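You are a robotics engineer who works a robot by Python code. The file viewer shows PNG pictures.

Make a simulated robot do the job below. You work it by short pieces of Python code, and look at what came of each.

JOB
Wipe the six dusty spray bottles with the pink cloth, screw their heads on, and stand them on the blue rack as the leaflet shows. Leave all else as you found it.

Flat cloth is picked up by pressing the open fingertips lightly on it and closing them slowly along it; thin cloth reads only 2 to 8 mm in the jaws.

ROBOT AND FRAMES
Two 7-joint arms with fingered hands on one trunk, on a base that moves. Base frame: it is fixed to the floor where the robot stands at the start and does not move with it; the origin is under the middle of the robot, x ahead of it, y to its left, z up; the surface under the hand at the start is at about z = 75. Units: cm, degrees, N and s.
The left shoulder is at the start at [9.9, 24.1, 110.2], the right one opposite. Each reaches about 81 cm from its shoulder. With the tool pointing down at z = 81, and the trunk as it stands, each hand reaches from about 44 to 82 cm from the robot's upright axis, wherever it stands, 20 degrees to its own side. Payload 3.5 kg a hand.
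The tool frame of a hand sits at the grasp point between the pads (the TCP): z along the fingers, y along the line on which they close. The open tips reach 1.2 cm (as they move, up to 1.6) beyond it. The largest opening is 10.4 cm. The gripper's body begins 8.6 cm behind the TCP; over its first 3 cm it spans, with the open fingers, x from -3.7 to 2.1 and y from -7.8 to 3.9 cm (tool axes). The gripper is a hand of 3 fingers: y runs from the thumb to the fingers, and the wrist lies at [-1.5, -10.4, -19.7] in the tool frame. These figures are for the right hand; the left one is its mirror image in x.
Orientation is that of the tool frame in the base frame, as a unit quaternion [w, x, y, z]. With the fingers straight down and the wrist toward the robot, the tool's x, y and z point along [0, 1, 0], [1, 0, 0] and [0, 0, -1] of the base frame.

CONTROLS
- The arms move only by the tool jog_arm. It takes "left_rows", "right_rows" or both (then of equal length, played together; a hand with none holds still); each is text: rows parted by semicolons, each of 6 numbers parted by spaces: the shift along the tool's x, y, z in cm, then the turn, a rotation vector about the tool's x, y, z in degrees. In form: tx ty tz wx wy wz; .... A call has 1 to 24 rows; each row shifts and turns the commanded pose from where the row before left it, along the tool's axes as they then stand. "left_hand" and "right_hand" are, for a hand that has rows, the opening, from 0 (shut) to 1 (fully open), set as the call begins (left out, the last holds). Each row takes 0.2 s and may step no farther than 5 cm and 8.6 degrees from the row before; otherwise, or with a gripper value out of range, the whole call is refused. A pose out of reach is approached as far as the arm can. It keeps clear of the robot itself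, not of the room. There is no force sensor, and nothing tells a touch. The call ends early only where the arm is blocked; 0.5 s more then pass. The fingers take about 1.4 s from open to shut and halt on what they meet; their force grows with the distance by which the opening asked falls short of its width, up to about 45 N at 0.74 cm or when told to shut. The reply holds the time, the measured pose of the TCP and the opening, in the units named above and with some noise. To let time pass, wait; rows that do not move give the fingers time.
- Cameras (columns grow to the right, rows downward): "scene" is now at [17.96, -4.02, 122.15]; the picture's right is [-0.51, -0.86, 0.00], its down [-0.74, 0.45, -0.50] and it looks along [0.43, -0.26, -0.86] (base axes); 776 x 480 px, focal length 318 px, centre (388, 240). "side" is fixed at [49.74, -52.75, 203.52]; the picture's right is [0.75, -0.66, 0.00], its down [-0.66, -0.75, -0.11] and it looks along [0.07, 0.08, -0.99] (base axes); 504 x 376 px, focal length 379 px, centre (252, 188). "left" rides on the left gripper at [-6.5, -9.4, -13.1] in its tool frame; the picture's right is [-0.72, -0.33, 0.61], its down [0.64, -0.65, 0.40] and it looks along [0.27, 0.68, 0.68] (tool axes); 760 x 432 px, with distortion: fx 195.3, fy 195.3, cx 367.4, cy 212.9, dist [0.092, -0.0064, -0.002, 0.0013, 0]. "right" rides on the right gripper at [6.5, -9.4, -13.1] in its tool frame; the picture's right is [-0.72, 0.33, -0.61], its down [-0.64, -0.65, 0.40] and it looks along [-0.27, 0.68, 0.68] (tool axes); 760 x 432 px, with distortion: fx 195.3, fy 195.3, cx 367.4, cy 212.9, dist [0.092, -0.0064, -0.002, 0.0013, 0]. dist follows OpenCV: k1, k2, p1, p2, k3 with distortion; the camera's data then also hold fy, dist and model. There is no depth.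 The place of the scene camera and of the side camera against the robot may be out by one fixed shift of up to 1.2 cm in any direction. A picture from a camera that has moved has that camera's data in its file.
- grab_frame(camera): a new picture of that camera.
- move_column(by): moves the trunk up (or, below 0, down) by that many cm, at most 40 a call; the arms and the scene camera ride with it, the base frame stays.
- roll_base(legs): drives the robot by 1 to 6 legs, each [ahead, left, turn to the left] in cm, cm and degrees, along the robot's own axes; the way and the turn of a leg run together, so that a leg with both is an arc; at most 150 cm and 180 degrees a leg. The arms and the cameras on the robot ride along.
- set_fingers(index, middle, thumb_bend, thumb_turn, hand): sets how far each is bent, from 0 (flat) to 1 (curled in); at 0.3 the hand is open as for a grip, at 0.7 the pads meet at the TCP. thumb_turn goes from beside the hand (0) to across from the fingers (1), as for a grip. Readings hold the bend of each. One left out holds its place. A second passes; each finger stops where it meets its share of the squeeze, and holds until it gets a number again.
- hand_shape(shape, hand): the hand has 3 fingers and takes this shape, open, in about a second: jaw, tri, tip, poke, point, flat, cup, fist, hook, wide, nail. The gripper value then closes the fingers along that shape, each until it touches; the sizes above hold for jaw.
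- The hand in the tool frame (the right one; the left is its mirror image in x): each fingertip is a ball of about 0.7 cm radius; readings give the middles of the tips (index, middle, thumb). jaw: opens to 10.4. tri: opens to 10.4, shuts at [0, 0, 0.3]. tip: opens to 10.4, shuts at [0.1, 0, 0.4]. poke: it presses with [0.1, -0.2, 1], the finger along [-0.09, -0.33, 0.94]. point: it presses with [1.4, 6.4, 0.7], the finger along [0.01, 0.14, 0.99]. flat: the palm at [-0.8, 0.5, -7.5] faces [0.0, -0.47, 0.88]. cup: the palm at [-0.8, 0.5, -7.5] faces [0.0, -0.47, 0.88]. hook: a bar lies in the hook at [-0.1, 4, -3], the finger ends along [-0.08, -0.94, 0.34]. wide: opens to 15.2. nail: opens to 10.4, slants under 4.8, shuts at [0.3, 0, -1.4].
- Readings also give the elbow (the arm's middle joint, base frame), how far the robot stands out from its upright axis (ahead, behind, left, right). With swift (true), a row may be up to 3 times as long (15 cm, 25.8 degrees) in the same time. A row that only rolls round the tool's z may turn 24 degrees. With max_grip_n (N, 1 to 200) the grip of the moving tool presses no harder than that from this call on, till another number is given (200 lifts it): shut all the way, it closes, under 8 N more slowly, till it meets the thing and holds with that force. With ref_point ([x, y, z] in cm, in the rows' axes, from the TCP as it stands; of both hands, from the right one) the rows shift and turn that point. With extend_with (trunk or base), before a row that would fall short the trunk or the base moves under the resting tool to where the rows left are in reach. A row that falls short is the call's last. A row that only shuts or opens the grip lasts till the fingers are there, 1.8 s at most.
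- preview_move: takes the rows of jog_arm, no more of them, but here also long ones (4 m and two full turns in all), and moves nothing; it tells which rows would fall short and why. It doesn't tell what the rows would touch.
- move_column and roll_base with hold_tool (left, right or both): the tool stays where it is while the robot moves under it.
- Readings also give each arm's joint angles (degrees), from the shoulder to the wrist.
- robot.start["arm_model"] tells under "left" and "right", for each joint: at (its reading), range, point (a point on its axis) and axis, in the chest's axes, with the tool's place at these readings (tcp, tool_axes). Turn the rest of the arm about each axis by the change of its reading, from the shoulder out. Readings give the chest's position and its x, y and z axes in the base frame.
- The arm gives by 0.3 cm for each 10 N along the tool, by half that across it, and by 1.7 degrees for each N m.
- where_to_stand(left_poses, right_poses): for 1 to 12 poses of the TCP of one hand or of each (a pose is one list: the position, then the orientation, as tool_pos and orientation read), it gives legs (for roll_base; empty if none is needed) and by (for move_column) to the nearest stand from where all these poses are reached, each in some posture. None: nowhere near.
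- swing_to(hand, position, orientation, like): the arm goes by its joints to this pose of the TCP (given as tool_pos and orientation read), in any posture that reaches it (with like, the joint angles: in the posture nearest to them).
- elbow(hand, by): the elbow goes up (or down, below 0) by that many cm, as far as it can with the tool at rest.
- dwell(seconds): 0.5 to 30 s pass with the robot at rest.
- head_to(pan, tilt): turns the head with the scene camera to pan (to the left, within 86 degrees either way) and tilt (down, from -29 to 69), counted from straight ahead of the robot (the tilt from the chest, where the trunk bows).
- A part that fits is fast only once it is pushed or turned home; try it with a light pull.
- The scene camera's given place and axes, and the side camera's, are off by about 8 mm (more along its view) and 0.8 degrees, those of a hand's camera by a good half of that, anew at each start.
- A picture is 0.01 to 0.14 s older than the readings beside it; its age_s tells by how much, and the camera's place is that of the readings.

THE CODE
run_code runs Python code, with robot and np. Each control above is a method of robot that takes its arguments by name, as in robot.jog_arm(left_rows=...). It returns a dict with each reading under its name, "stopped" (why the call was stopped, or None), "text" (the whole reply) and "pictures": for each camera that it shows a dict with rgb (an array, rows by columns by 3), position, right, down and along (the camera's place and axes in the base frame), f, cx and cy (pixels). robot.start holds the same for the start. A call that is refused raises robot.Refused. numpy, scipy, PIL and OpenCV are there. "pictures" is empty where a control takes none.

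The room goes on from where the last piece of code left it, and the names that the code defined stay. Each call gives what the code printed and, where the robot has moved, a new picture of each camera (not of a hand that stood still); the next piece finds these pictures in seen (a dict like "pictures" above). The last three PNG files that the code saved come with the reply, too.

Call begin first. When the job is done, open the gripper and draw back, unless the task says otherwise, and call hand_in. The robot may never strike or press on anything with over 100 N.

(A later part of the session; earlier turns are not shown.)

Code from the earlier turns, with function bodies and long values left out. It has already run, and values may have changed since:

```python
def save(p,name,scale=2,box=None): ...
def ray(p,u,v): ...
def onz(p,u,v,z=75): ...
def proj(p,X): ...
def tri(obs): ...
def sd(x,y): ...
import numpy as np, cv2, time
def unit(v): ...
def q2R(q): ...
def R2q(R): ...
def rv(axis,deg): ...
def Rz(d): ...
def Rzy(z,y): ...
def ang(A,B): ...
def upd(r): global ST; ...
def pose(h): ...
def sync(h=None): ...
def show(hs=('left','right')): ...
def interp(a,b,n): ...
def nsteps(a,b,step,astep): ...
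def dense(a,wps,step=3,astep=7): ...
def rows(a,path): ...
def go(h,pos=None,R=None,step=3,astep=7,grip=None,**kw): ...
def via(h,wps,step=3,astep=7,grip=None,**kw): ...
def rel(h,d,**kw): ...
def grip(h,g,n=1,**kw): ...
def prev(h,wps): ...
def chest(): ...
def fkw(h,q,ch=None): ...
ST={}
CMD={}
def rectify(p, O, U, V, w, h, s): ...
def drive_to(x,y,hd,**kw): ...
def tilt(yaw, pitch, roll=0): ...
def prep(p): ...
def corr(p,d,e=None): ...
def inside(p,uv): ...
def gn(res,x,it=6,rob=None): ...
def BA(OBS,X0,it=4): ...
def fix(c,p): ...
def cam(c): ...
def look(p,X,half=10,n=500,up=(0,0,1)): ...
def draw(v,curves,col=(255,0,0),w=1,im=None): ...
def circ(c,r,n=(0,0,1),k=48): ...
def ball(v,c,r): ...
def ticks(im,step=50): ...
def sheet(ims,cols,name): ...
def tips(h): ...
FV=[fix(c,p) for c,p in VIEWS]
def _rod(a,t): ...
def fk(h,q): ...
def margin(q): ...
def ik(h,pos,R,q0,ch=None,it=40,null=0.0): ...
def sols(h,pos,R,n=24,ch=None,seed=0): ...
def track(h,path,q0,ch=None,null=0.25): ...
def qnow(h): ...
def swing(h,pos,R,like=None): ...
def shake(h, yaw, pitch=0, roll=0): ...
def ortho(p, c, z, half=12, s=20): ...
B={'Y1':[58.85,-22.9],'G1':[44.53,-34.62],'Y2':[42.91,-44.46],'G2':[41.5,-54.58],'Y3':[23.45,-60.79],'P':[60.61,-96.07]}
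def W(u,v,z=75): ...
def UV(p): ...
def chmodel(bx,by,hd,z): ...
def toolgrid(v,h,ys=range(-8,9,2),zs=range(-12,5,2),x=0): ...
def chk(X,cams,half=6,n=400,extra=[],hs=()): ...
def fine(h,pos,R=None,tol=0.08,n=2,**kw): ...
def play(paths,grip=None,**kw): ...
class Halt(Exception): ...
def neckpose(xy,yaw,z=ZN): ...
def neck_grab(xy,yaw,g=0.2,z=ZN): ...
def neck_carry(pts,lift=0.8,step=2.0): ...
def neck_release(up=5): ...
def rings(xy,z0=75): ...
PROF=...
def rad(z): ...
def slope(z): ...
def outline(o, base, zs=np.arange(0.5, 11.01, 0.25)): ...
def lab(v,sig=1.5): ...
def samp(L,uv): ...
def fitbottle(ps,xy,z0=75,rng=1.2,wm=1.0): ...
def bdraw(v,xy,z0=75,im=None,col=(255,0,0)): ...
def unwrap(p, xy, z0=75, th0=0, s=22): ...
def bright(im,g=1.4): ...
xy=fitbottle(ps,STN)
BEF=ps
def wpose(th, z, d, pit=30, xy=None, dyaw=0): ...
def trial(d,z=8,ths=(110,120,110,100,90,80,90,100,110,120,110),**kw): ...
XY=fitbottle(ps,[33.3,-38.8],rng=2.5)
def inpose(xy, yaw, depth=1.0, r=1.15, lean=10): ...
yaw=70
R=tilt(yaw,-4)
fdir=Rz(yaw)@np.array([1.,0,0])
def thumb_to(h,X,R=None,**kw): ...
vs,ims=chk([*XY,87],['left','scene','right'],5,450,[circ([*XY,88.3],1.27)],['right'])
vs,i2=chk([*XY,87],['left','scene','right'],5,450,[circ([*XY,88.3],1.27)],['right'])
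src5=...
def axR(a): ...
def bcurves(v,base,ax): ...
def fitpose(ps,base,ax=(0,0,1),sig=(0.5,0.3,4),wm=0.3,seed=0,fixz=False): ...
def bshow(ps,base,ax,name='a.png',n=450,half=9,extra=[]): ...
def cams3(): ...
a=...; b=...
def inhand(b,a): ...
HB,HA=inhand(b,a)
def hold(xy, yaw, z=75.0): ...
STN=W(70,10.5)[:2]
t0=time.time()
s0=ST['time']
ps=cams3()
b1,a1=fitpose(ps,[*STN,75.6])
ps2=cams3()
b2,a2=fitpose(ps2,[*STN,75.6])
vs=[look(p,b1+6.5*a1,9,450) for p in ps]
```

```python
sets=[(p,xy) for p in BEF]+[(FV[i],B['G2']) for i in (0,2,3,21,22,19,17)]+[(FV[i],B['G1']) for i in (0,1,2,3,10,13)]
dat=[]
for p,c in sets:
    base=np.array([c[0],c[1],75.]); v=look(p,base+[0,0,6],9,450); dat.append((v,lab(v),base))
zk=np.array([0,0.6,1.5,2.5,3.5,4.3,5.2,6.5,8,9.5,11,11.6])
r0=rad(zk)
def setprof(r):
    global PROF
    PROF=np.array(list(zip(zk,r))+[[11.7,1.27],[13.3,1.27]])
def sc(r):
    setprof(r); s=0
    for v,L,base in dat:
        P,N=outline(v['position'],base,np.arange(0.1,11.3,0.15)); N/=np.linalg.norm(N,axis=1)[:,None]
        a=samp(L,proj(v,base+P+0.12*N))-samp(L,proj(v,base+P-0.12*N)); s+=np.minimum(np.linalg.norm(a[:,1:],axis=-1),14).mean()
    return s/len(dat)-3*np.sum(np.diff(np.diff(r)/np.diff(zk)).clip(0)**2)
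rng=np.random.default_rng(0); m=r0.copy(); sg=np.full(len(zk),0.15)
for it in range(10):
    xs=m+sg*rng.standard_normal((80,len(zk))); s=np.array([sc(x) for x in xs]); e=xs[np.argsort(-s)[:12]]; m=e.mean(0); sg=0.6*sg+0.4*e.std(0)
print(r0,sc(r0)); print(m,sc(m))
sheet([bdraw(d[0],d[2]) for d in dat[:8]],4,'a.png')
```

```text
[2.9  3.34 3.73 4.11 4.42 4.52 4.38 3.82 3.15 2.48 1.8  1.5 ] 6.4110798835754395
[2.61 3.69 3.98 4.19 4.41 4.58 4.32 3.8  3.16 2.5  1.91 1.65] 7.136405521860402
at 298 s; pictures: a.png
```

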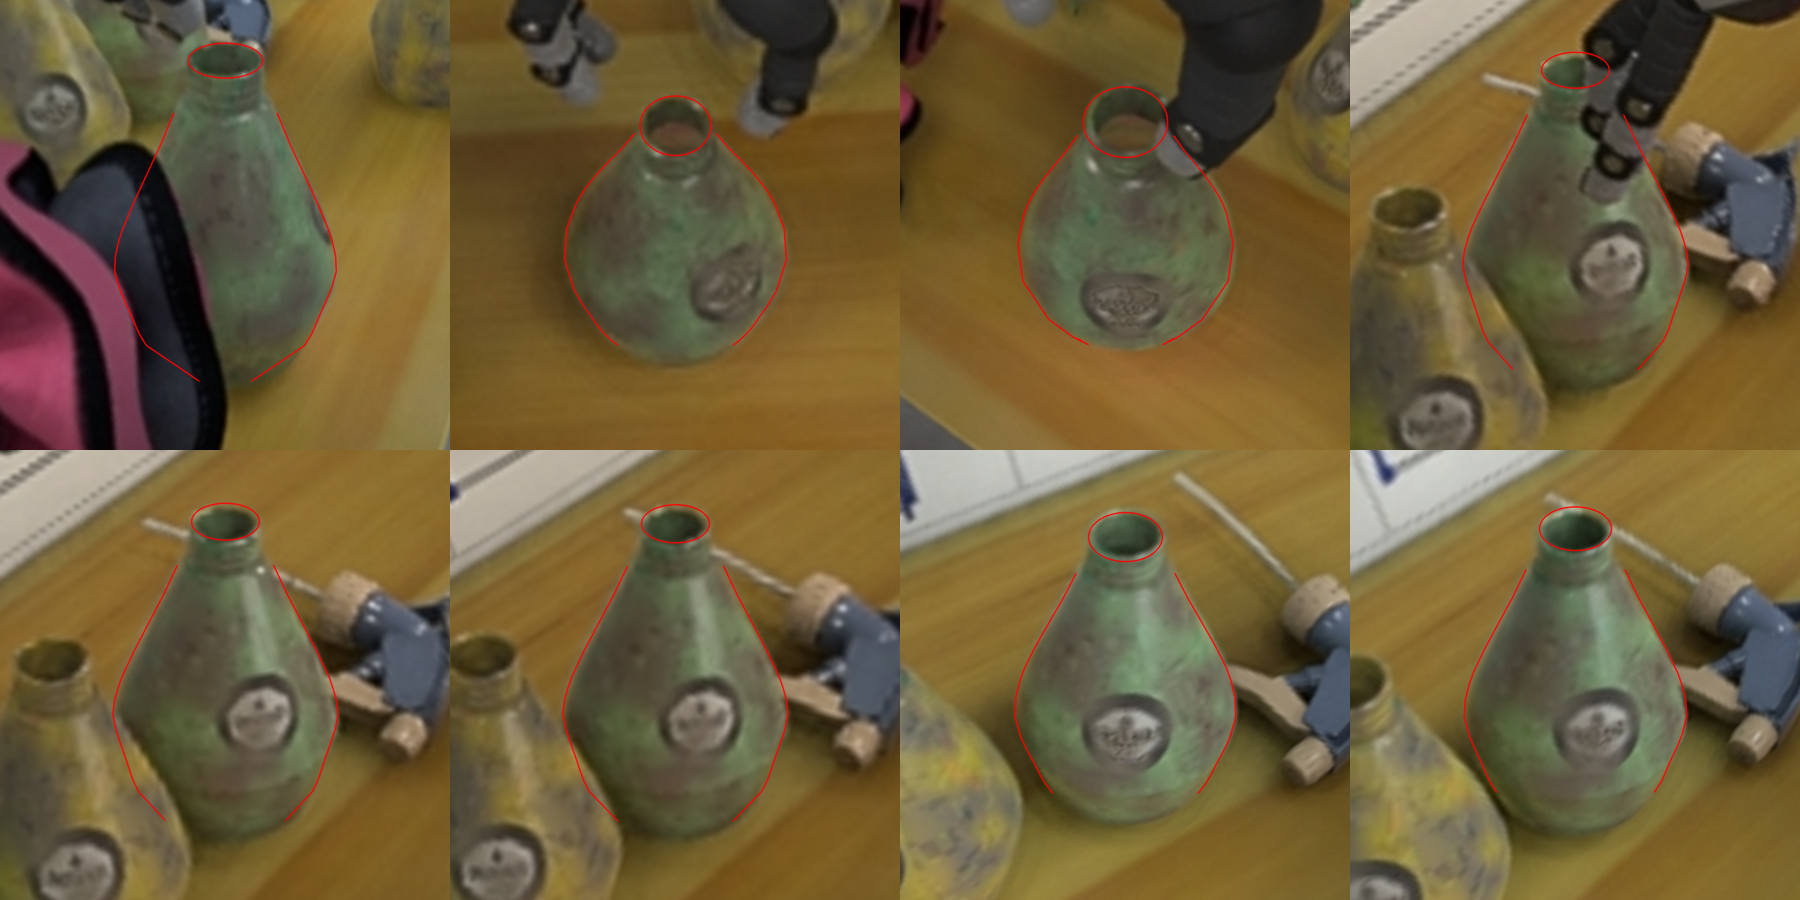

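```python
PROF=np.array([(0,3.1),(0.6,3.6),(1.5,3.95),(2.5,4.2),(3.5,4.45),(4.3,4.58),(5.2,4.35),(6.5,3.8),(8,3.13),(9.5,2.45),(11,1.8),(11.6,1.5),(11.7,1.27),(13.3,1.27)])
b2,a2=fitpose(ps2,b2,a2); print(inhand(b2,a2))
HB,HA=inhand(b2,a2)
t0=time.time(); s0=ST['time']
XY=STN.copy()
go('right',*hold(STN,160,75.0))
via('left',[wpose(90,7.5,7),wpose(90,7.5,1.8)],step=1.5); show()
def spin(y0,y1,z=75.0,st=8.5):
    n=int(np.ceil(abs(y1-y0)/st)); return [hold(STN,y,z) for y in np.linspace(y0,y1,n+1)[1:]]
play({'right':spin(160,30)}); show()
vs,i1=chk([*XY,82],['left','scene','right'],10,450,[],['left'])
play({'right':spin(30,160)}); show()
go('left',*wpose(90,8,11),step=3)
ps=cams3(); b,a=fitpose(ps,[*STN,75]); print(b,a,inhand(b,a),ST['right_fingertips'])
bshow(ps,b,a,extra=i1)
print(time.time()-t0,ST['time']-s0)
```

```text
(array([ 0.17, -2.16, 12.68]), array([-0.04,  0.09, -1.  ]))
left pos [ 31.18 -34.27  83.56] err [ 0.04 -0.1   0.16] aerr 0.3 z [ 0.   -0.86 -0.5 ] y [1. 0. 0.] gap 0.19 q [ 20.  31. -54. 109.  -4. -29. 106.] elb [ 7.  8. 94.]
right pos [ 30.24 -39.16  87.73] err [ 0.2  -0.06 -0.09] aerr 0.2 z [-0.07  0.07 -1.  ] y [-0.94  0.34  0.09] gap 0.05 q [  76.    8.  -78.   55.  105. -106. -120.] elb [ 18. -57. 110.]
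 t 303.3 base [-12.28, -26.72, -9.0] chest [-7.98, -27.48, 120.5] stopped None
left pos [ 31.17 -34.26  83.58] err [ 0.03 -0.09  0.18] aerr 0.4 z [ 0.01 -0.87 -0.5 ] y [1.   0.01 0.  ] gap 0.19 q [ 20.  31. -54. 109.  -4. -29. 106.] elb [ 7.  8. 94.]
right pos [ 32.04 -38.13  87.82] err [0.21 0.1  0.  ] aerr 0.2 z [ 0.1   0.01 -0.99] y [0.86 0.5  0.09] gap 0.05 q [ 53.  33. -67. 118.  29. -68.  36.] elb [  8. -69. 103.]
 t 306.9 base [-12.28, -26.71, -9.0] chest [-8.08, -27.58, 120.56] stopped None
left pos [ 31.14 -34.27  83.56] err [-0.   -0.1   0.16] aerr 0.4 z [ 0.01 -0.87 -0.5 ] y [1.   0.01 0.  ] gap 0.19 q [ 20.  31. -54. 109.  -4. -29. 106.] elb [ 8.  8. 94.]
right pos [ 30.26 -39.24  87.57] err [ 0.22 -0.14 -0.25] aerr 0.3 z [-0.07  0.08 -0.99] y [-0.94  0.34  0.09] gap 0.05 q [  77.    8.  -79.   55.  106. -105. -120.] elb [ 18. -57. 110.]
 t 310.7 base [-12.28, -26.71, -9.0] chest [-7.87, -27.46, 120.37] stopped None
[ 31.36 -39.43  74.92] [ 0.01 -0.01  1.  ] (array([ 0.4 , -2.2 , 12.52]), array([-0.04,  0.07, -1.  ])) [[0.73, 0.58, 0.36], [-1.03, 0.46, 0.27], [-0.06, -0.5, 0.24]]
132.87802529335022 14.100000000000023
at 312 s; pictures: scene, right, left, side, a.png
```

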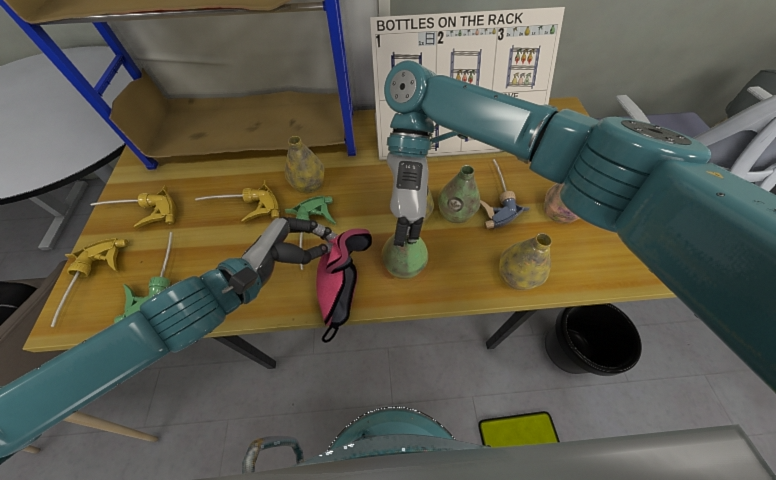

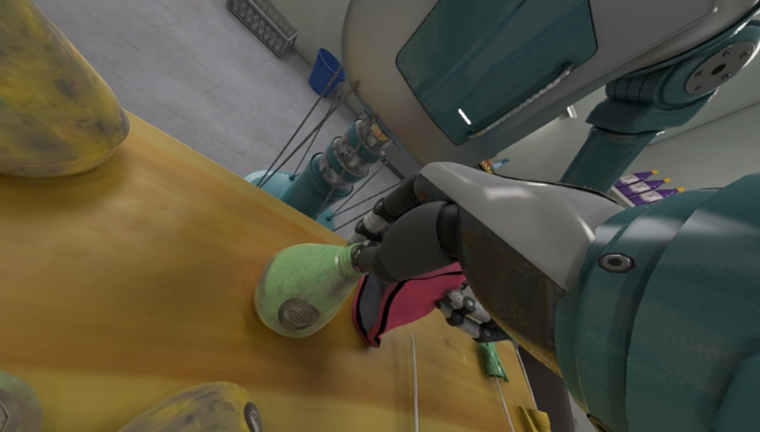

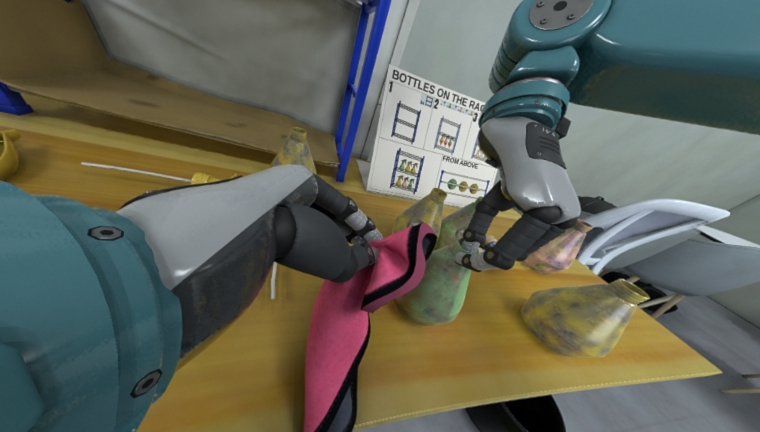

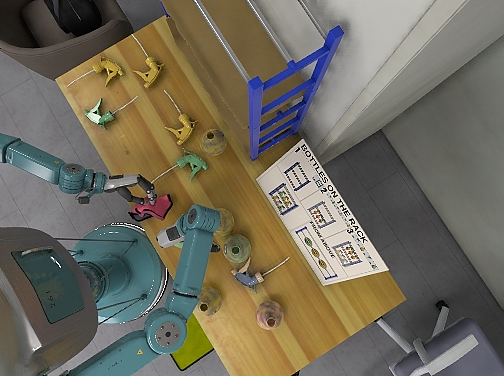

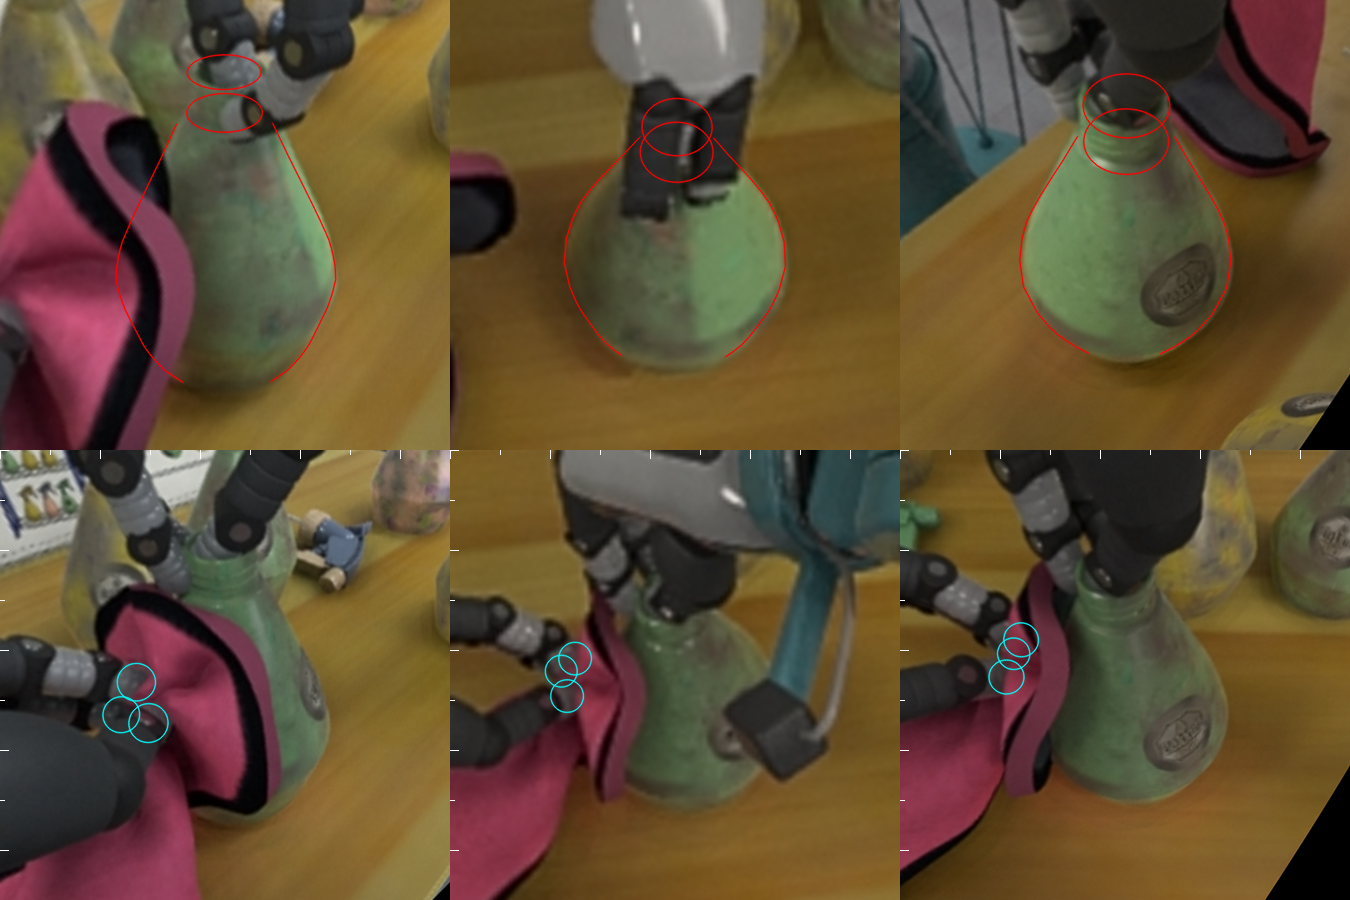

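```python
t0=time.time(); s0=ST['time']
via('left',[wpose(85,7.3,5),wpose(85,7.3,1.35)],step=1.5); show()
play({'right':spin(160,60)}); show()
vs,i1=chk([*XY,82],['left','scene','right'],10,450,[],['left'])
play({'right':spin(60,160)}); show()
go('left',*wpose(90,8,11),step=3)
ps=cams3(); b,a=fitpose(ps,[*STN,75]); print(b,a,inhand(b,a),ST['right_fingertips'])
bshow(ps,b,a,extra=i1)
print(time.time()-t0,ST['time']-s0)
```

```text
left pos [ 31.56 -34.6   83.24] err [ 0.01 -0.11  0.27] aerr 0.4 z [-0.07 -0.86 -0.5 ] y [ 1.   -0.08  0.  ] gap 0.2 q [ 26.  33. -58. 105.   4. -24. 102.] elb [10.  8. 95.]
right pos [ 30.27 -39.28  87.6 ] err [ 0.23 -0.18 -0.22] aerr 0.4 z [-0.07  0.08 -0.99] y [-0.93  0.35  0.09] gap 0.01 q [  77.    8.  -79.   55.  106. -105. -120.] elb [ 18. -57. 110.]
 t 316.5 base [-12.28, -26.71, -9.0] chest [-8.0, -27.5, 120.54] stopped None
left pos [ 31.59 -34.56  83.25] err [ 0.04 -0.07  0.28] aerr 0.6 z [-0.07 -0.86 -0.5 ] y [ 1.   -0.08  0.  ] gap 0.2 q [ 26.  33. -58. 105.   4. -24. 102.] elb [10.  8. 95.]
right pos [ 31.33 -38.09  87.85] err [ 0.02 -0.1   0.03] aerr 0.4 z [ 0.09  0.05 -0.99] y [0.5  0.86 0.09] gap 0.02 q [ 63.  38. -74. 110.  61. -50.  -2.] elb [  9. -71. 106.]
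 t 319.4 base [-12.28, -26.71, -9.0] chest [-8.02, -27.5, 120.55] stopped None
left pos [ 31.59 -34.79  83.04] err [ 0.04 -0.3   0.07] aerr 0.4 z [-0.07 -0.86 -0.5 ] y [ 1.   -0.08  0.  ] gap 0.19 q [ 26.  33. -58. 106.   4. -24. 102.] elb [10.  9. 95.]
right pos [ 30.19 -39.33  87.68] err [ 0.15 -0.23 -0.14] aerr 0.4 z [-0.07  0.08 -0.99] y [-0.94  0.34  0.09] gap 0.02 q [  77.    8.  -80.   55.  107. -105. -120.] elb [ 18. -58. 110.]
 t 322.6 base [-12.28, -26.72, -9.0] chest [-7.9, -27.57, 120.57] stopped None
[ 31.65 -39.89  75.19] [-0.02  0.01  1.  ] (array([ 0.62, -2.66, 12.25]), array([-0.05,  0.11, -0.99])) [[0.58, 0.57, 0.35], [-1.06, 0.39, 0.34], [-0.01, -0.61, 0.16]]
95.05044746398926 11.899999999999977
at 324 s; pictures: scene, side, a.png
```

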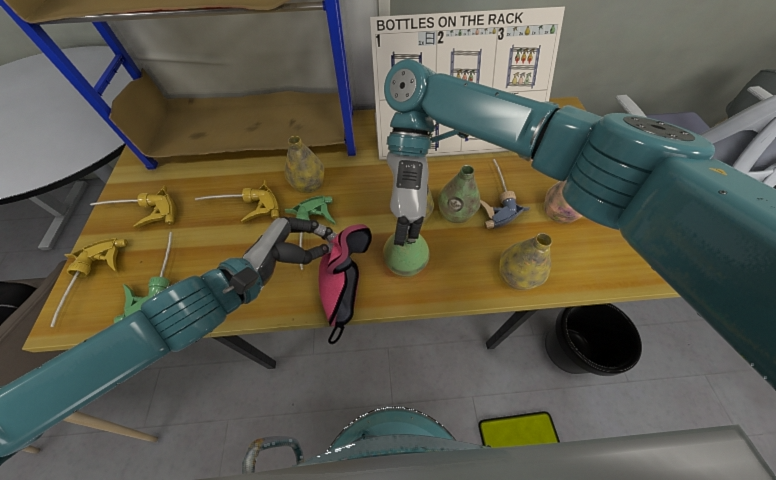

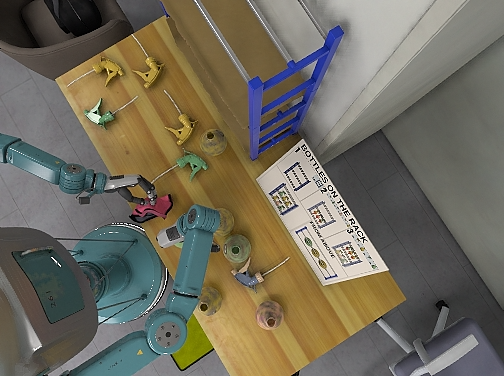

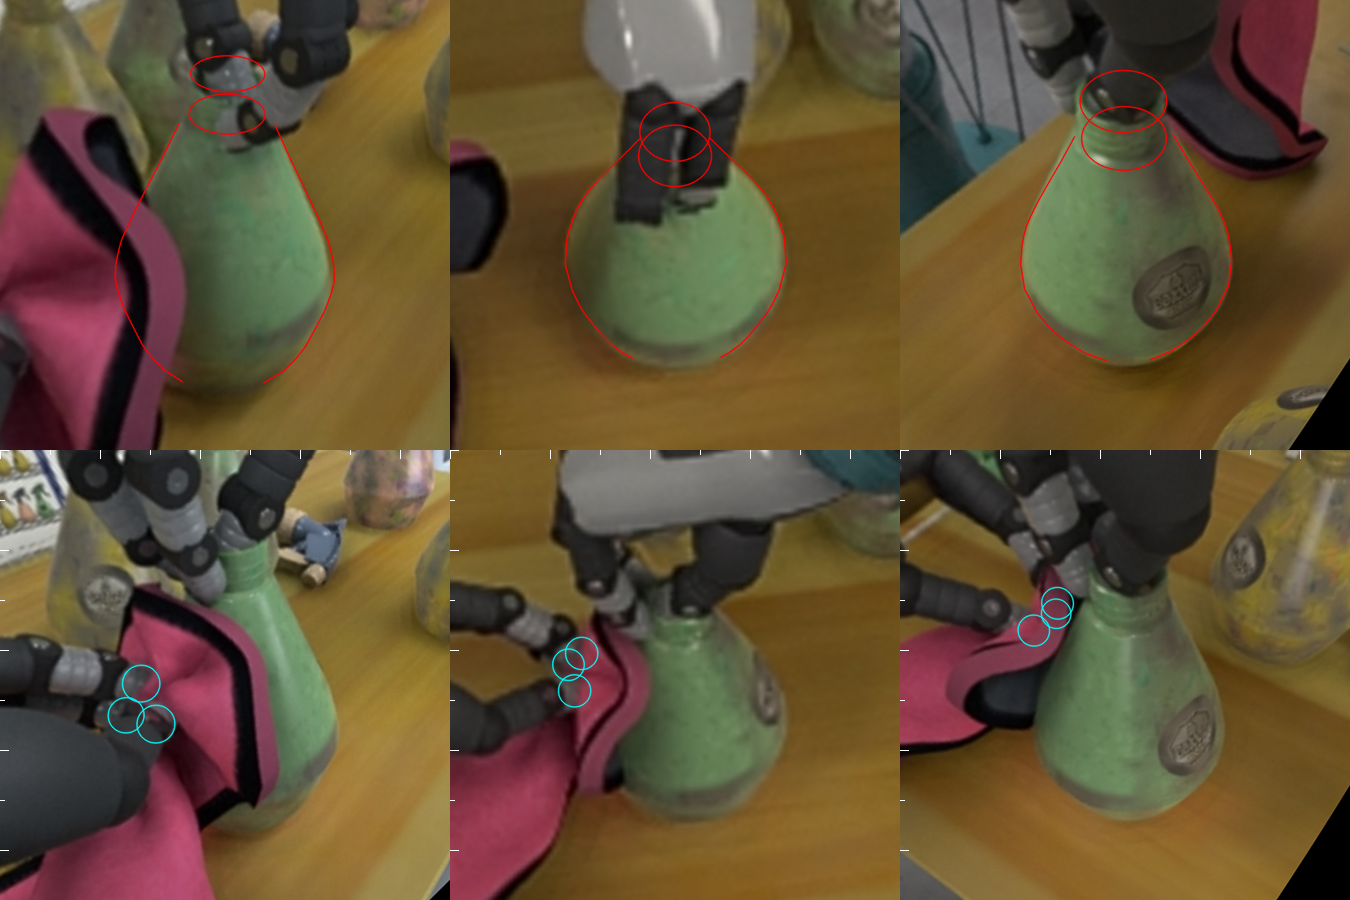

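```python
src6=r'''
_zz=np.linspace(0,13.3,267)
def surfdist(X,xy,z0=75):
    r=np.hypot(X[0]-xy[0],X[1]-xy[1]); z=X[2]-z0
    d=np.hypot(r-rad(_zz),z-_zz).min(); return d if r>rad(z) else -d
LT=np.array([[-0.65,1.2,0.45],[1.02,0.9,0.44],[-0.38,-0.5,0.1]])
def wp(th,z,c,pit=30,xy=None):
    # left TCP with the tips' middle at height z, and the nearest tip c from the surface
    xy=STN if xy is None else xy
    R=shake('left',th+180,pit); n=Rz(th)@np.array([1.,0,0]); cen=R@np.array([0,0.5,0.35]); lo,hi=1.0,30.0
    for k in range(22):
        r=(lo+hi)/2; p=np.array([xy[0],xy[1],75+z])+r*n-cen
        if min(surfdist(p+R@t,xy) for t in LT)-0.7>c: hi=r
        else: lo=r
    return p,R
'''
open('lib6.py','w').write(src6); exec(src6)
p,R=wpose(85,7.3,1.35); print([surfdist(p+R@t,STN)-0.7 for t in LT],[(p+R@t)[2]-75 for t in LT])
p,R=wp(85,2.7,0.2,22); print(p,[surfdist(p+R@t,STN)-0.7 for t in LT],[(p+R@t)[2]-75 for t in LT])
print(prev('left',[wp(85,5,5,25),wp(85,2.7,0.2,22)]))
t0=time.time(); s0=ST['time']
HB,HA=inhand(b,a); go('right',*hold(STN,160,75.0))
via('left',[wp(85,4.5,3,25),wp(85,2.9,1.5,22),wp(85,2.7,0.15,22)],step=1.5); show()
play({'right':spin(160,30)}); show()
vs,i1=chk([*XY,81],['left','scene','right'],10,450,[],['left'])
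play({'right':spin(30,160)}); show()
via('left',[wp(85,3.5,3,25),wp(90,9,9,30)],step=3)
ps=cams3(); b,a=fitpose(ps,[*STN,75]); print(b,a,inhand(b,a),ST['right_fingertips'])
bshow(ps,b,a,extra=i1)
print(time.time()-t0,ST['time']-s0)
```

```text
[np.float64(0.29292298829063945), np.float64(0.3891964891583346), np.float64(0.5302832508693429)] [np.float64(8.312916512459879), np.float64(6.871654088139863), np.float64(8.254089653438086)]
[ 31.16 -33.13  77.83] [np.float64(0.19999536271010654), np.float64(1.1587463441479926), np.float64(0.6814370714778604)] [np.float64(3.265208846126825), np.float64(1.7205578749344568), np.float64(3.1459815130893674)]
every row is in reach
left fingertips at the last pose, as now bent (base frame): [[32.0, -34.0, 78.5], [32.5, -33.6, 76.9], [30.9, -33.1, 77.7]]
left pos [ 31.21 -33.32  77.88] err [ 0.05 -0.14  0.05] aerr 0.4 z [-0.07 -0.92 -0.37] y [ 1.   -0.08  0.  ] gap 0.19 q [ 19.  29. -54.  91.   2.  -2. 102.] elb [ 7.  7. 94.]
right pos [ 30.08 -38.73  87.82] err [ 0.16 -0.09  0.34] aerr 0.4 z [-0.08  0.09 -0.99] y [-0.93  0.34  0.11] gap 0.02 q [  77.    7.  -80.   54.  108. -105. -121.] elb [ 18. -57. 110.]
 t 329.5 base [-12.28, -26.71, -9.0] chest [-7.94, -27.54, 120.57] stopped None
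left pos [ 31.21 -33.34  77.89] err [ 0.05 -0.16  0.06] aerr 0.6 z [-0.07 -0.92 -0.38] y [ 1.   -0.08  0.  ] gap 0.2 q [ 19.  29. -54.  91.   2.  -2. 102.] elb [ 7.  7. 94.]
right pos [ 32.25 -38.58  87.62] err [-0.02 -0.16  0.14] aerr 0.6 z [ 0.13  0.01 -0.99] y [0.86 0.5  0.12] gap 0.02 q [ 55.  35. -70. 118.  28. -65.  39.] elb [  8. -70. 103.]
 t 333.1 base [-12.28, -26.71, -9.0] chest [-8.12, -27.38, 120.46] stopped None
left pos [ 31.08 -33.42  77.78] err [-0.08 -0.24 -0.05] aerr 0.4 z [-0.07 -0.92 -0.37] y [ 1.   -0.08  0.  ] gap 0.19 q [ 19.  29. -54.  91.   2.  -2. 102.] elb [ 7.  8. 93.]
right pos [ 30.16 -38.67  87.7 ] err [ 0.24 -0.03  0.22] aerr 0.8 z [-0.08  0.09 -0.99] y [-0.93  0.35  0.1 ] gap 0.02 q [  78.    7.  -82.   53.  110. -104. -121.] elb [ 18. -57. 111.]
 t 336.9 base [-12.28, -26.71, -9.0] chest [-8.09, -27.4, 120.43] stopped None
[ 31.38 -38.64  75.08] [-0.   -0.01  1.  ] (array([ 0.26, -2.59, 12.25]), array([-0.04,  0.11, -0.99])) [[0.75, 0.66, 0.44], [-1.19, 0.46, 0.31], [-0.09, -0.39, 0.26]]
181.2603554725647 14.5
at 338 s; pictures: scene, right, left, side, a.png
```

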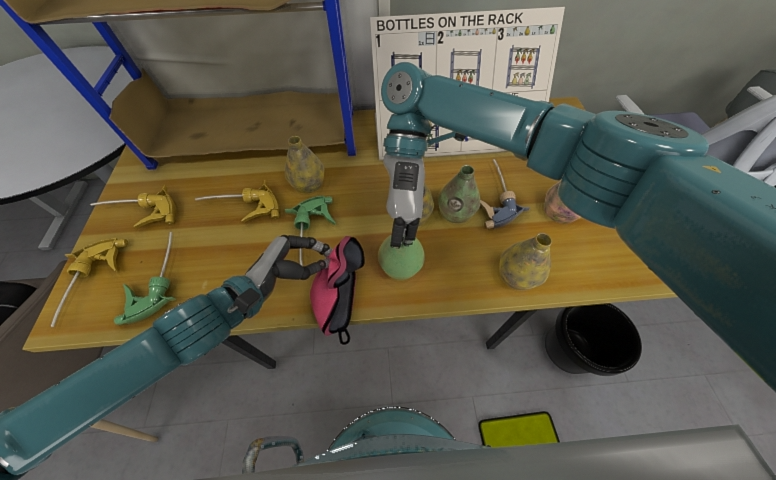

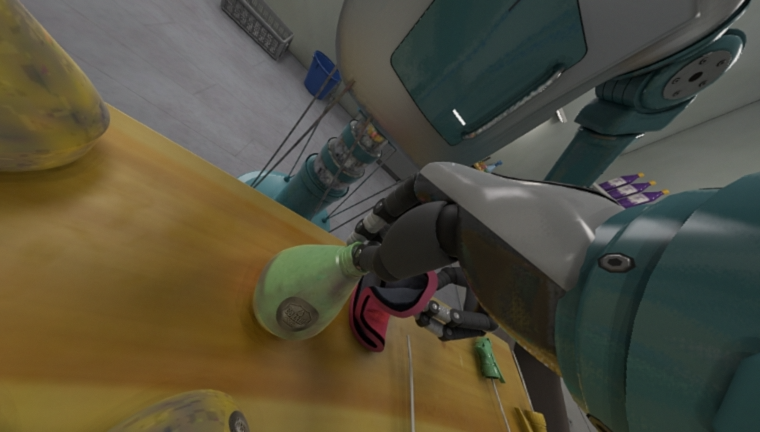

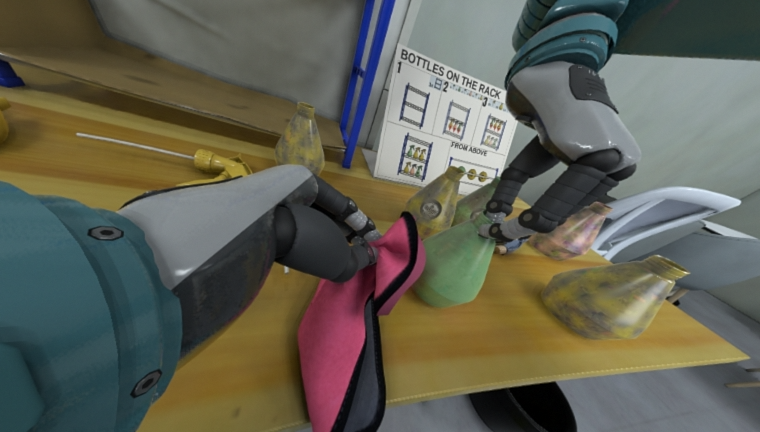

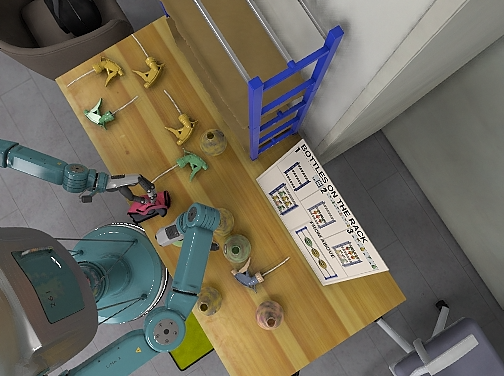

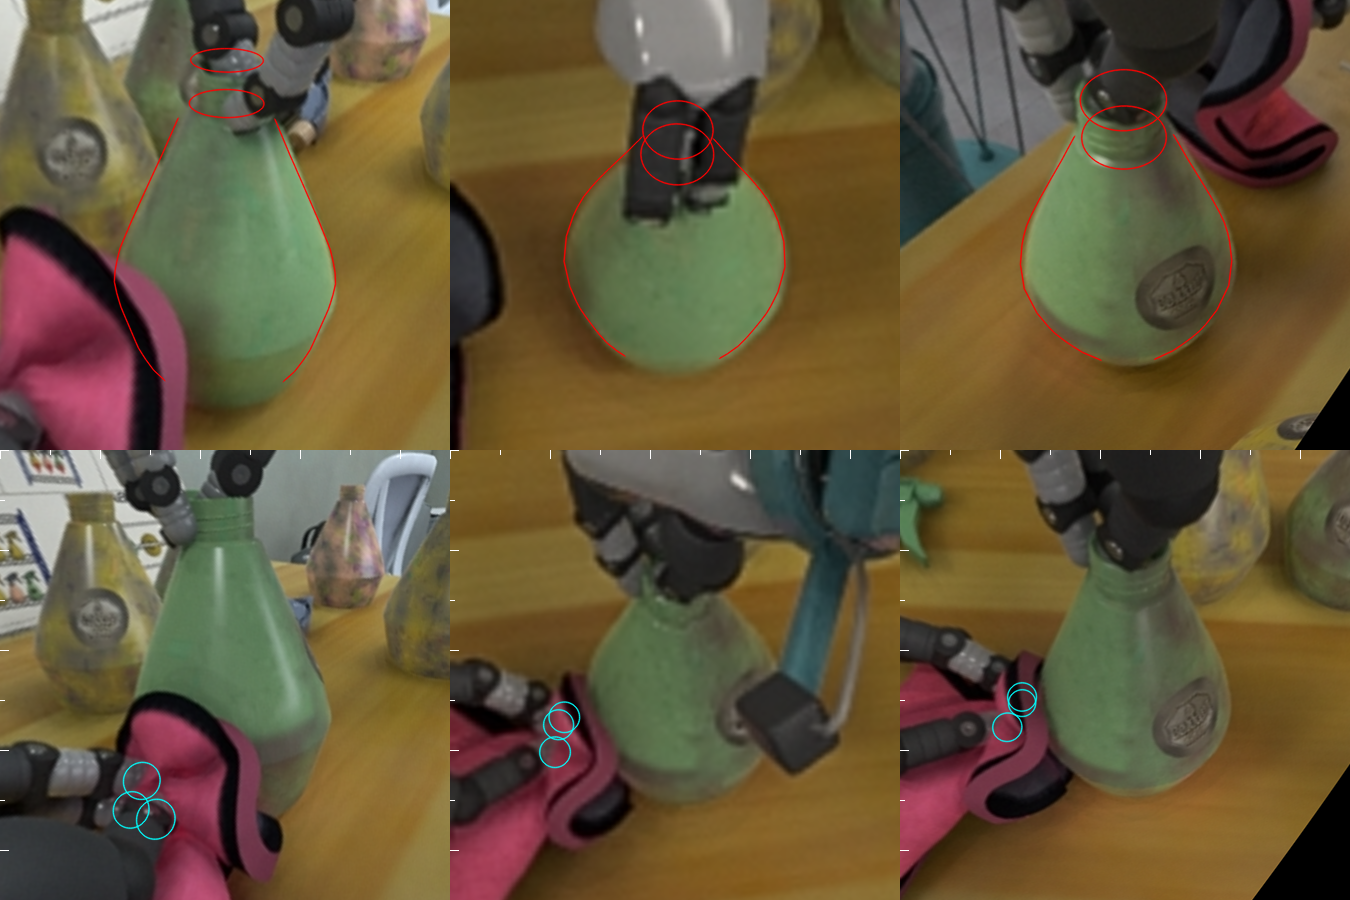

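```python
src7=r'''
TH_T=np.array([0.02,-1.2,0.25])   # thumb tip at opening 0.085
def fdirn(yaw): return Rz(yaw)@np.array([1.,0,0])
def mouthpose(xy,yaw,z,r=0.2,lean=-1):
    R=tilt(yaw,lean); return np.array([xy[0],xy[1],z])+r*fdirn(yaw)-R@TH_T,R
def mouth_in(xy,yaw):
    p,R=mouthpose(xy,yaw,89.3); go('right',p,R,grip=0.085)
    t=np.array(ST['right_fingertips'][2]); e=pose('right')[0]+R@t-(p+R@TH_T); e[2]=0
    e=np.clip(e,-0.3,0.3)*0.6
    p,R=mouthpose(xy,yaw,87.35); go('right',p-e,R,step=0.7)
    d=tips('right')[2]-[xy[0],xy[1],88.3]
    play({'right':[(p-e-0.15*fdirn(yaw),R)]},{'right':0.0},max_grip_n=15); grip('right',0.0)
    print('in: thumb',d,'gap',ST['right_finger_gap'],ST['right_fingertips'])
def mouth_out(yaw,up=2.5):
    p,R=CMD['right']; f=fdirn(yaw)
    play({'right':[(p+0.15*f,R),(p+0.3*f,R),(p+0.3*f,R)]},{'right':0.085})
    via('right',[(p+0.0*f+[0,0,1.2],R),(p-0.3*f+[0,0,up],R)],step=0.7)
def refit(guess=None,show_=False):
    global HB,HA
    ps=cams3(); p,R=pose('right')
    b,a=fitpose(ps,p+R@HB,R@HA,sig=(0.4,0.25,3)); HB,HA=inhand(b,a)
    print('bottle',b,a,'in hand',HB,HA)
    if show_: bshow(ps,b,a)
    return ps,b,a
def turn(y0,y1,z=75.0,st=8.5):
    n=int(np.ceil(abs(y1-y0)/st)); return [hold(STN,y,z) for y in np.linspace(y0,y1,n+1)[1:]]
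YA,YB=22,168
def thof(y): return 103-(y-YA)/(YB-YA)*33
def sweep(y0,y1,z,c,pit):
    n=int(np.ceil(abs(y1-y0)/8.5)); ys=np.linspace(y0,y1,n+1)[1:]
    return [hold(STN,y,75.0) for y in ys],[wp(thof(y),z,c,pit) for y in ys]
def rub(y0,y1,z,c,pit,times=2):
    r=[];l=[]
    for k in range(times):
        a,b=sweep(y0,y1,z,c,pit); r+=a; l+=b; y0,y1=y1,y0
    play({'right':r,'left':l}); return y0
def wipe_half(y0,cu=0.25,cl=0.15,times=2):
    y1=YA+YB-y0; th=thof(y0)
    play({'left':dense(CMD['left'],[wp(th,7.6,4,30)],3)+dense(wp(th,7.6,4,30),[wp(th,7.6,cu,30)],1.3),'right':dense(CMD['right'],[hold(STN,y0)])})
    y=rub(y0,y1,7.6,cu,30,times); th=thof(y)
    via('left',[wp(th,6.5,1.5,28),wp(th,3.2,1.5,22),wp(th,2.7,cl,22)],step=1.7)
    y=rub(y,YA+YB-y,2.7,cl,22,times); th=thof(y)
    via('left',[wp(th,3.5,3,25),wp(90,10,9,30)],step=3)
    return y
'''
open('lib7.py','w').write(src7); exec(src7)
t0=time.time(); s0=ST['time']
HB,HA=inhand(b,a)
print(prev('right',[hold(STN,y) for y in (170,180,190)]))
via('right',[hold(STN,y,75.0) for y in (160,168,176,184)])
mouth_out(184)
ps=cams3(); xy=fitbottle(ps,STN); print(xy,STN)
play({'right':dense(CMD['right'],[mouthpose(xy,y,90.0) for y in np.linspace(184,4,23)],astep=8.5)})
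ps=cams3(); xy=fitbottle(ps,xy); print(xy)
mouth_in(xy,4)
HB=np.array([0.2,-1.9,12.6]);HA=unit([-0.02,0.06,-1]); ps,b,a=refit(show_=True)
print(time.time()-t0,ST['time']-s0)
```

```text
every row is in reach
right fingertips at the last pose, as now bent (base frame): [[29.6, -40.3, 86.9], [29.5, -38.4, 87.1], [30.5, -39.4, 87.1]]
[ 30.75 -39.08] [ 31.14 -39.08]
[ 30.75 -39.2 ]
in: thumb [ 0.14  0.01 -1.02] gap 0.01 [[0.54, 0.39, 0.46], [-1.1, 0.45, 0.36], [-0.06, -0.83, 0.17]]
bottle [ 30.47 -39.26  74.97] [ 0.04 -0.01  1.  ] in hand [-0.04 -1.41 12.52] [-0.01  0.02 -1.  ]
182.39038348197937 15.100000000000023
at 354 s; pictures: scene, right, side, a.png
```

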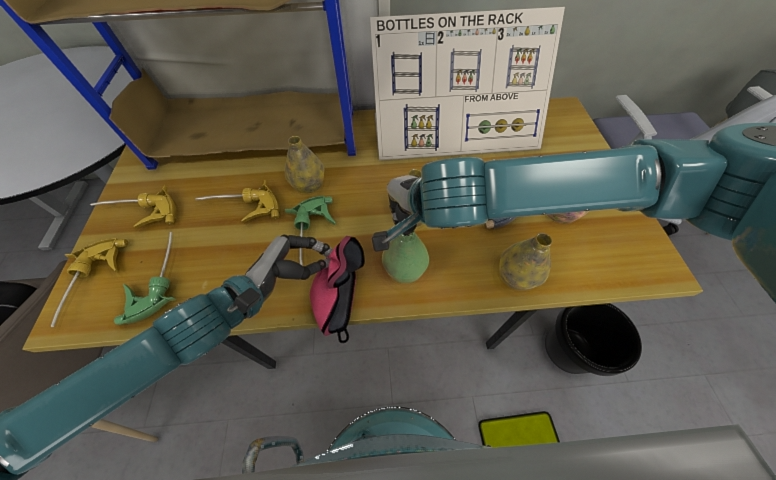

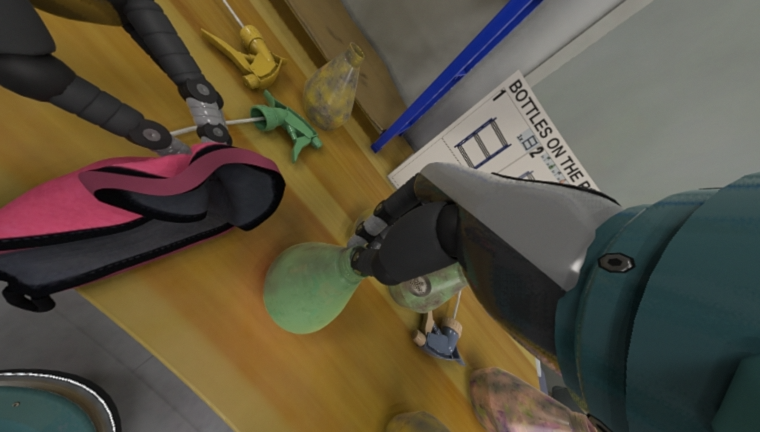

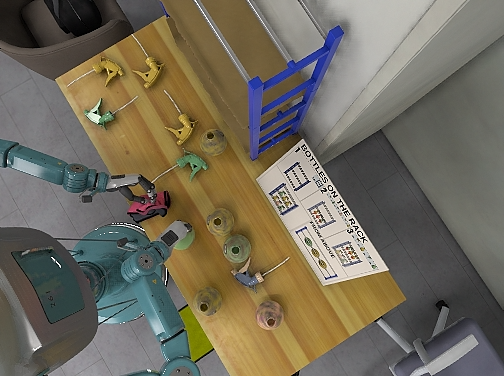

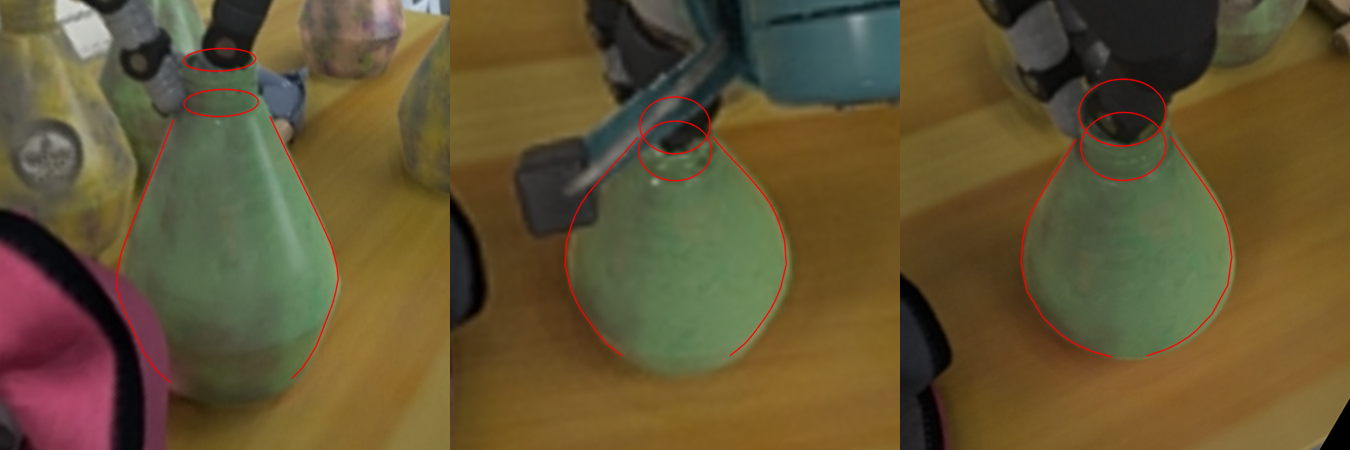

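```python
t0=time.time(); s0=ST['time']
print(prev('left',[wp(103,7.6,4,30),wp(103,7.6,0.2,30),wp(70,7.6,0.2,30),wp(70,2.7,0.2,22),wp(103,2.7,0.2,22)]))
y=wipe_half(YA,times=3); show()
ps,b,a=refit(show_=True)
print(time.time()-t0,ST['time']-s0)
```

```text
every row is in reach
left fingertips at the last pose, as now bent (base frame): [[30.3, -33.9, 78.4], [30.7, -33.4, 76.9], [29.0, -33.5, 77.7]]
left pos [ 30.6  -26.17  85.36] err [-0.04 -0.41  0.19] aerr 0.3 z [ 0.   -0.87 -0.5 ] y [1. 0. 0.] gap 0.17 q [  2.  34. -30. 118.  29. -28.  68.] elb [ 0. 11. 94.]
right pos [ 32.17 -38.59  87.59] err [ 0.05 -0.07  0.04] aerr 0.3 z [ 0.03 -0.01 -1.  ] y [0.93 0.37 0.02] gap 0.0 q [  87.   32. -105.  115.   35.  -58.   71.] elb [ 14. -69. 115.]
 t 385.7 base [-12.28, -26.72, -9.0] chest [-8.07, -27.42, 120.77] stopped None
bottle [ 29.96 -38.82  74.92] [ 0.07 -0.    1.  ] in hand [ 0.79 -2.41 12.61] [-0.04  0.08 -1.  ]
362.45928955078125 32.19999999999999
at 386 s; pictures: scene, right, left, side, a.png
```

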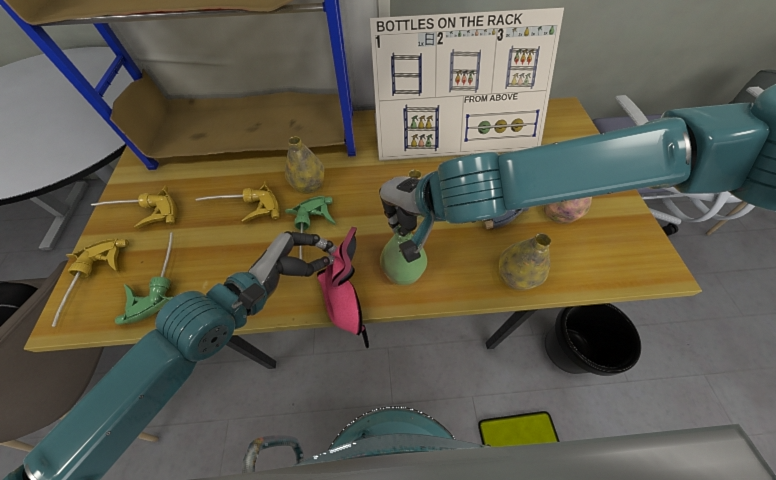

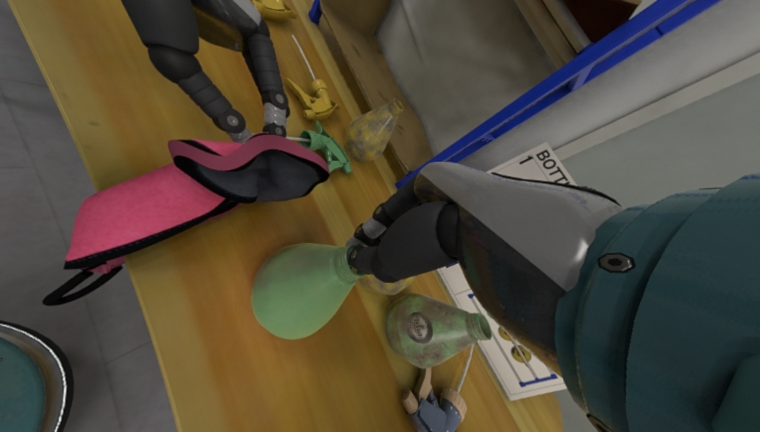

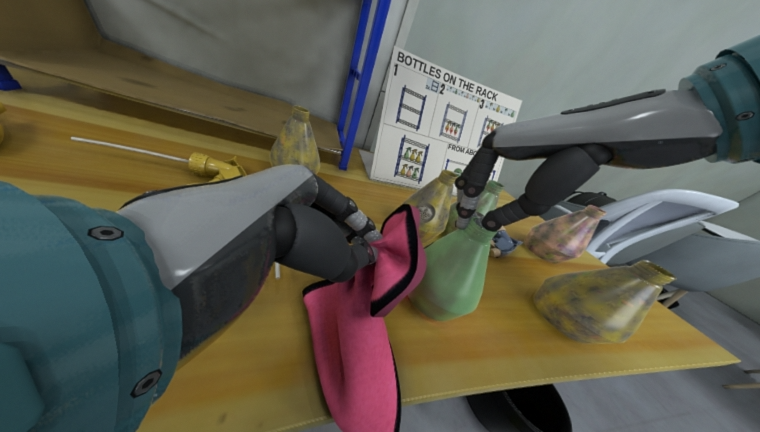

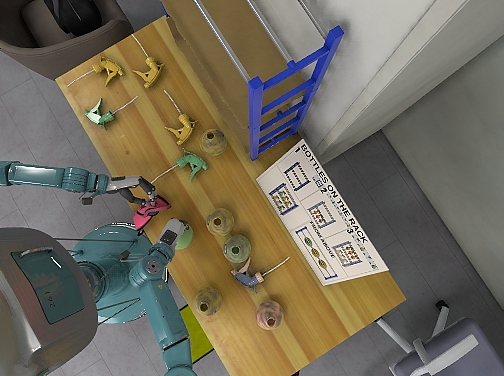

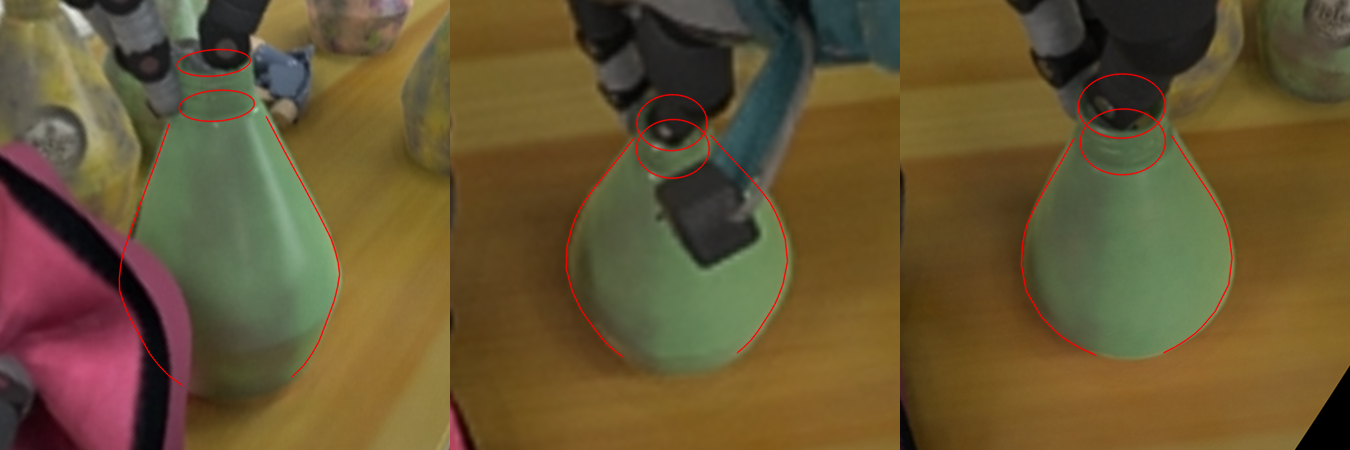

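```python
t0=time.time(); s0=ST['time']
ims=[]
play({'left':dense(CMD['left'],[(W(50,13,86),shake('left',-85,30))]),'right':dense(CMD['right'],[hold(STN,22,75.3)])})
for y0,y1 in ((22,22),(22,100),(100,180)):
    if y1!=y0: play({'right':turn(y0,y1,75.3)})
    ims.append([look(cam(c),[*STN,81.5],8,450) for c in ('left','scene')])
sheet([bright(i[0]['rgb'],1.25) for i in ims]+[bright(i[1]['rgb'],1.25) for i in ims],3,'a.png')
print(time.time()-t0,ST['time']-s0)
```

```text
75.47085332870483 8.900000000000034
at 395 s; pictures: scene, right, left, side, a.png
```

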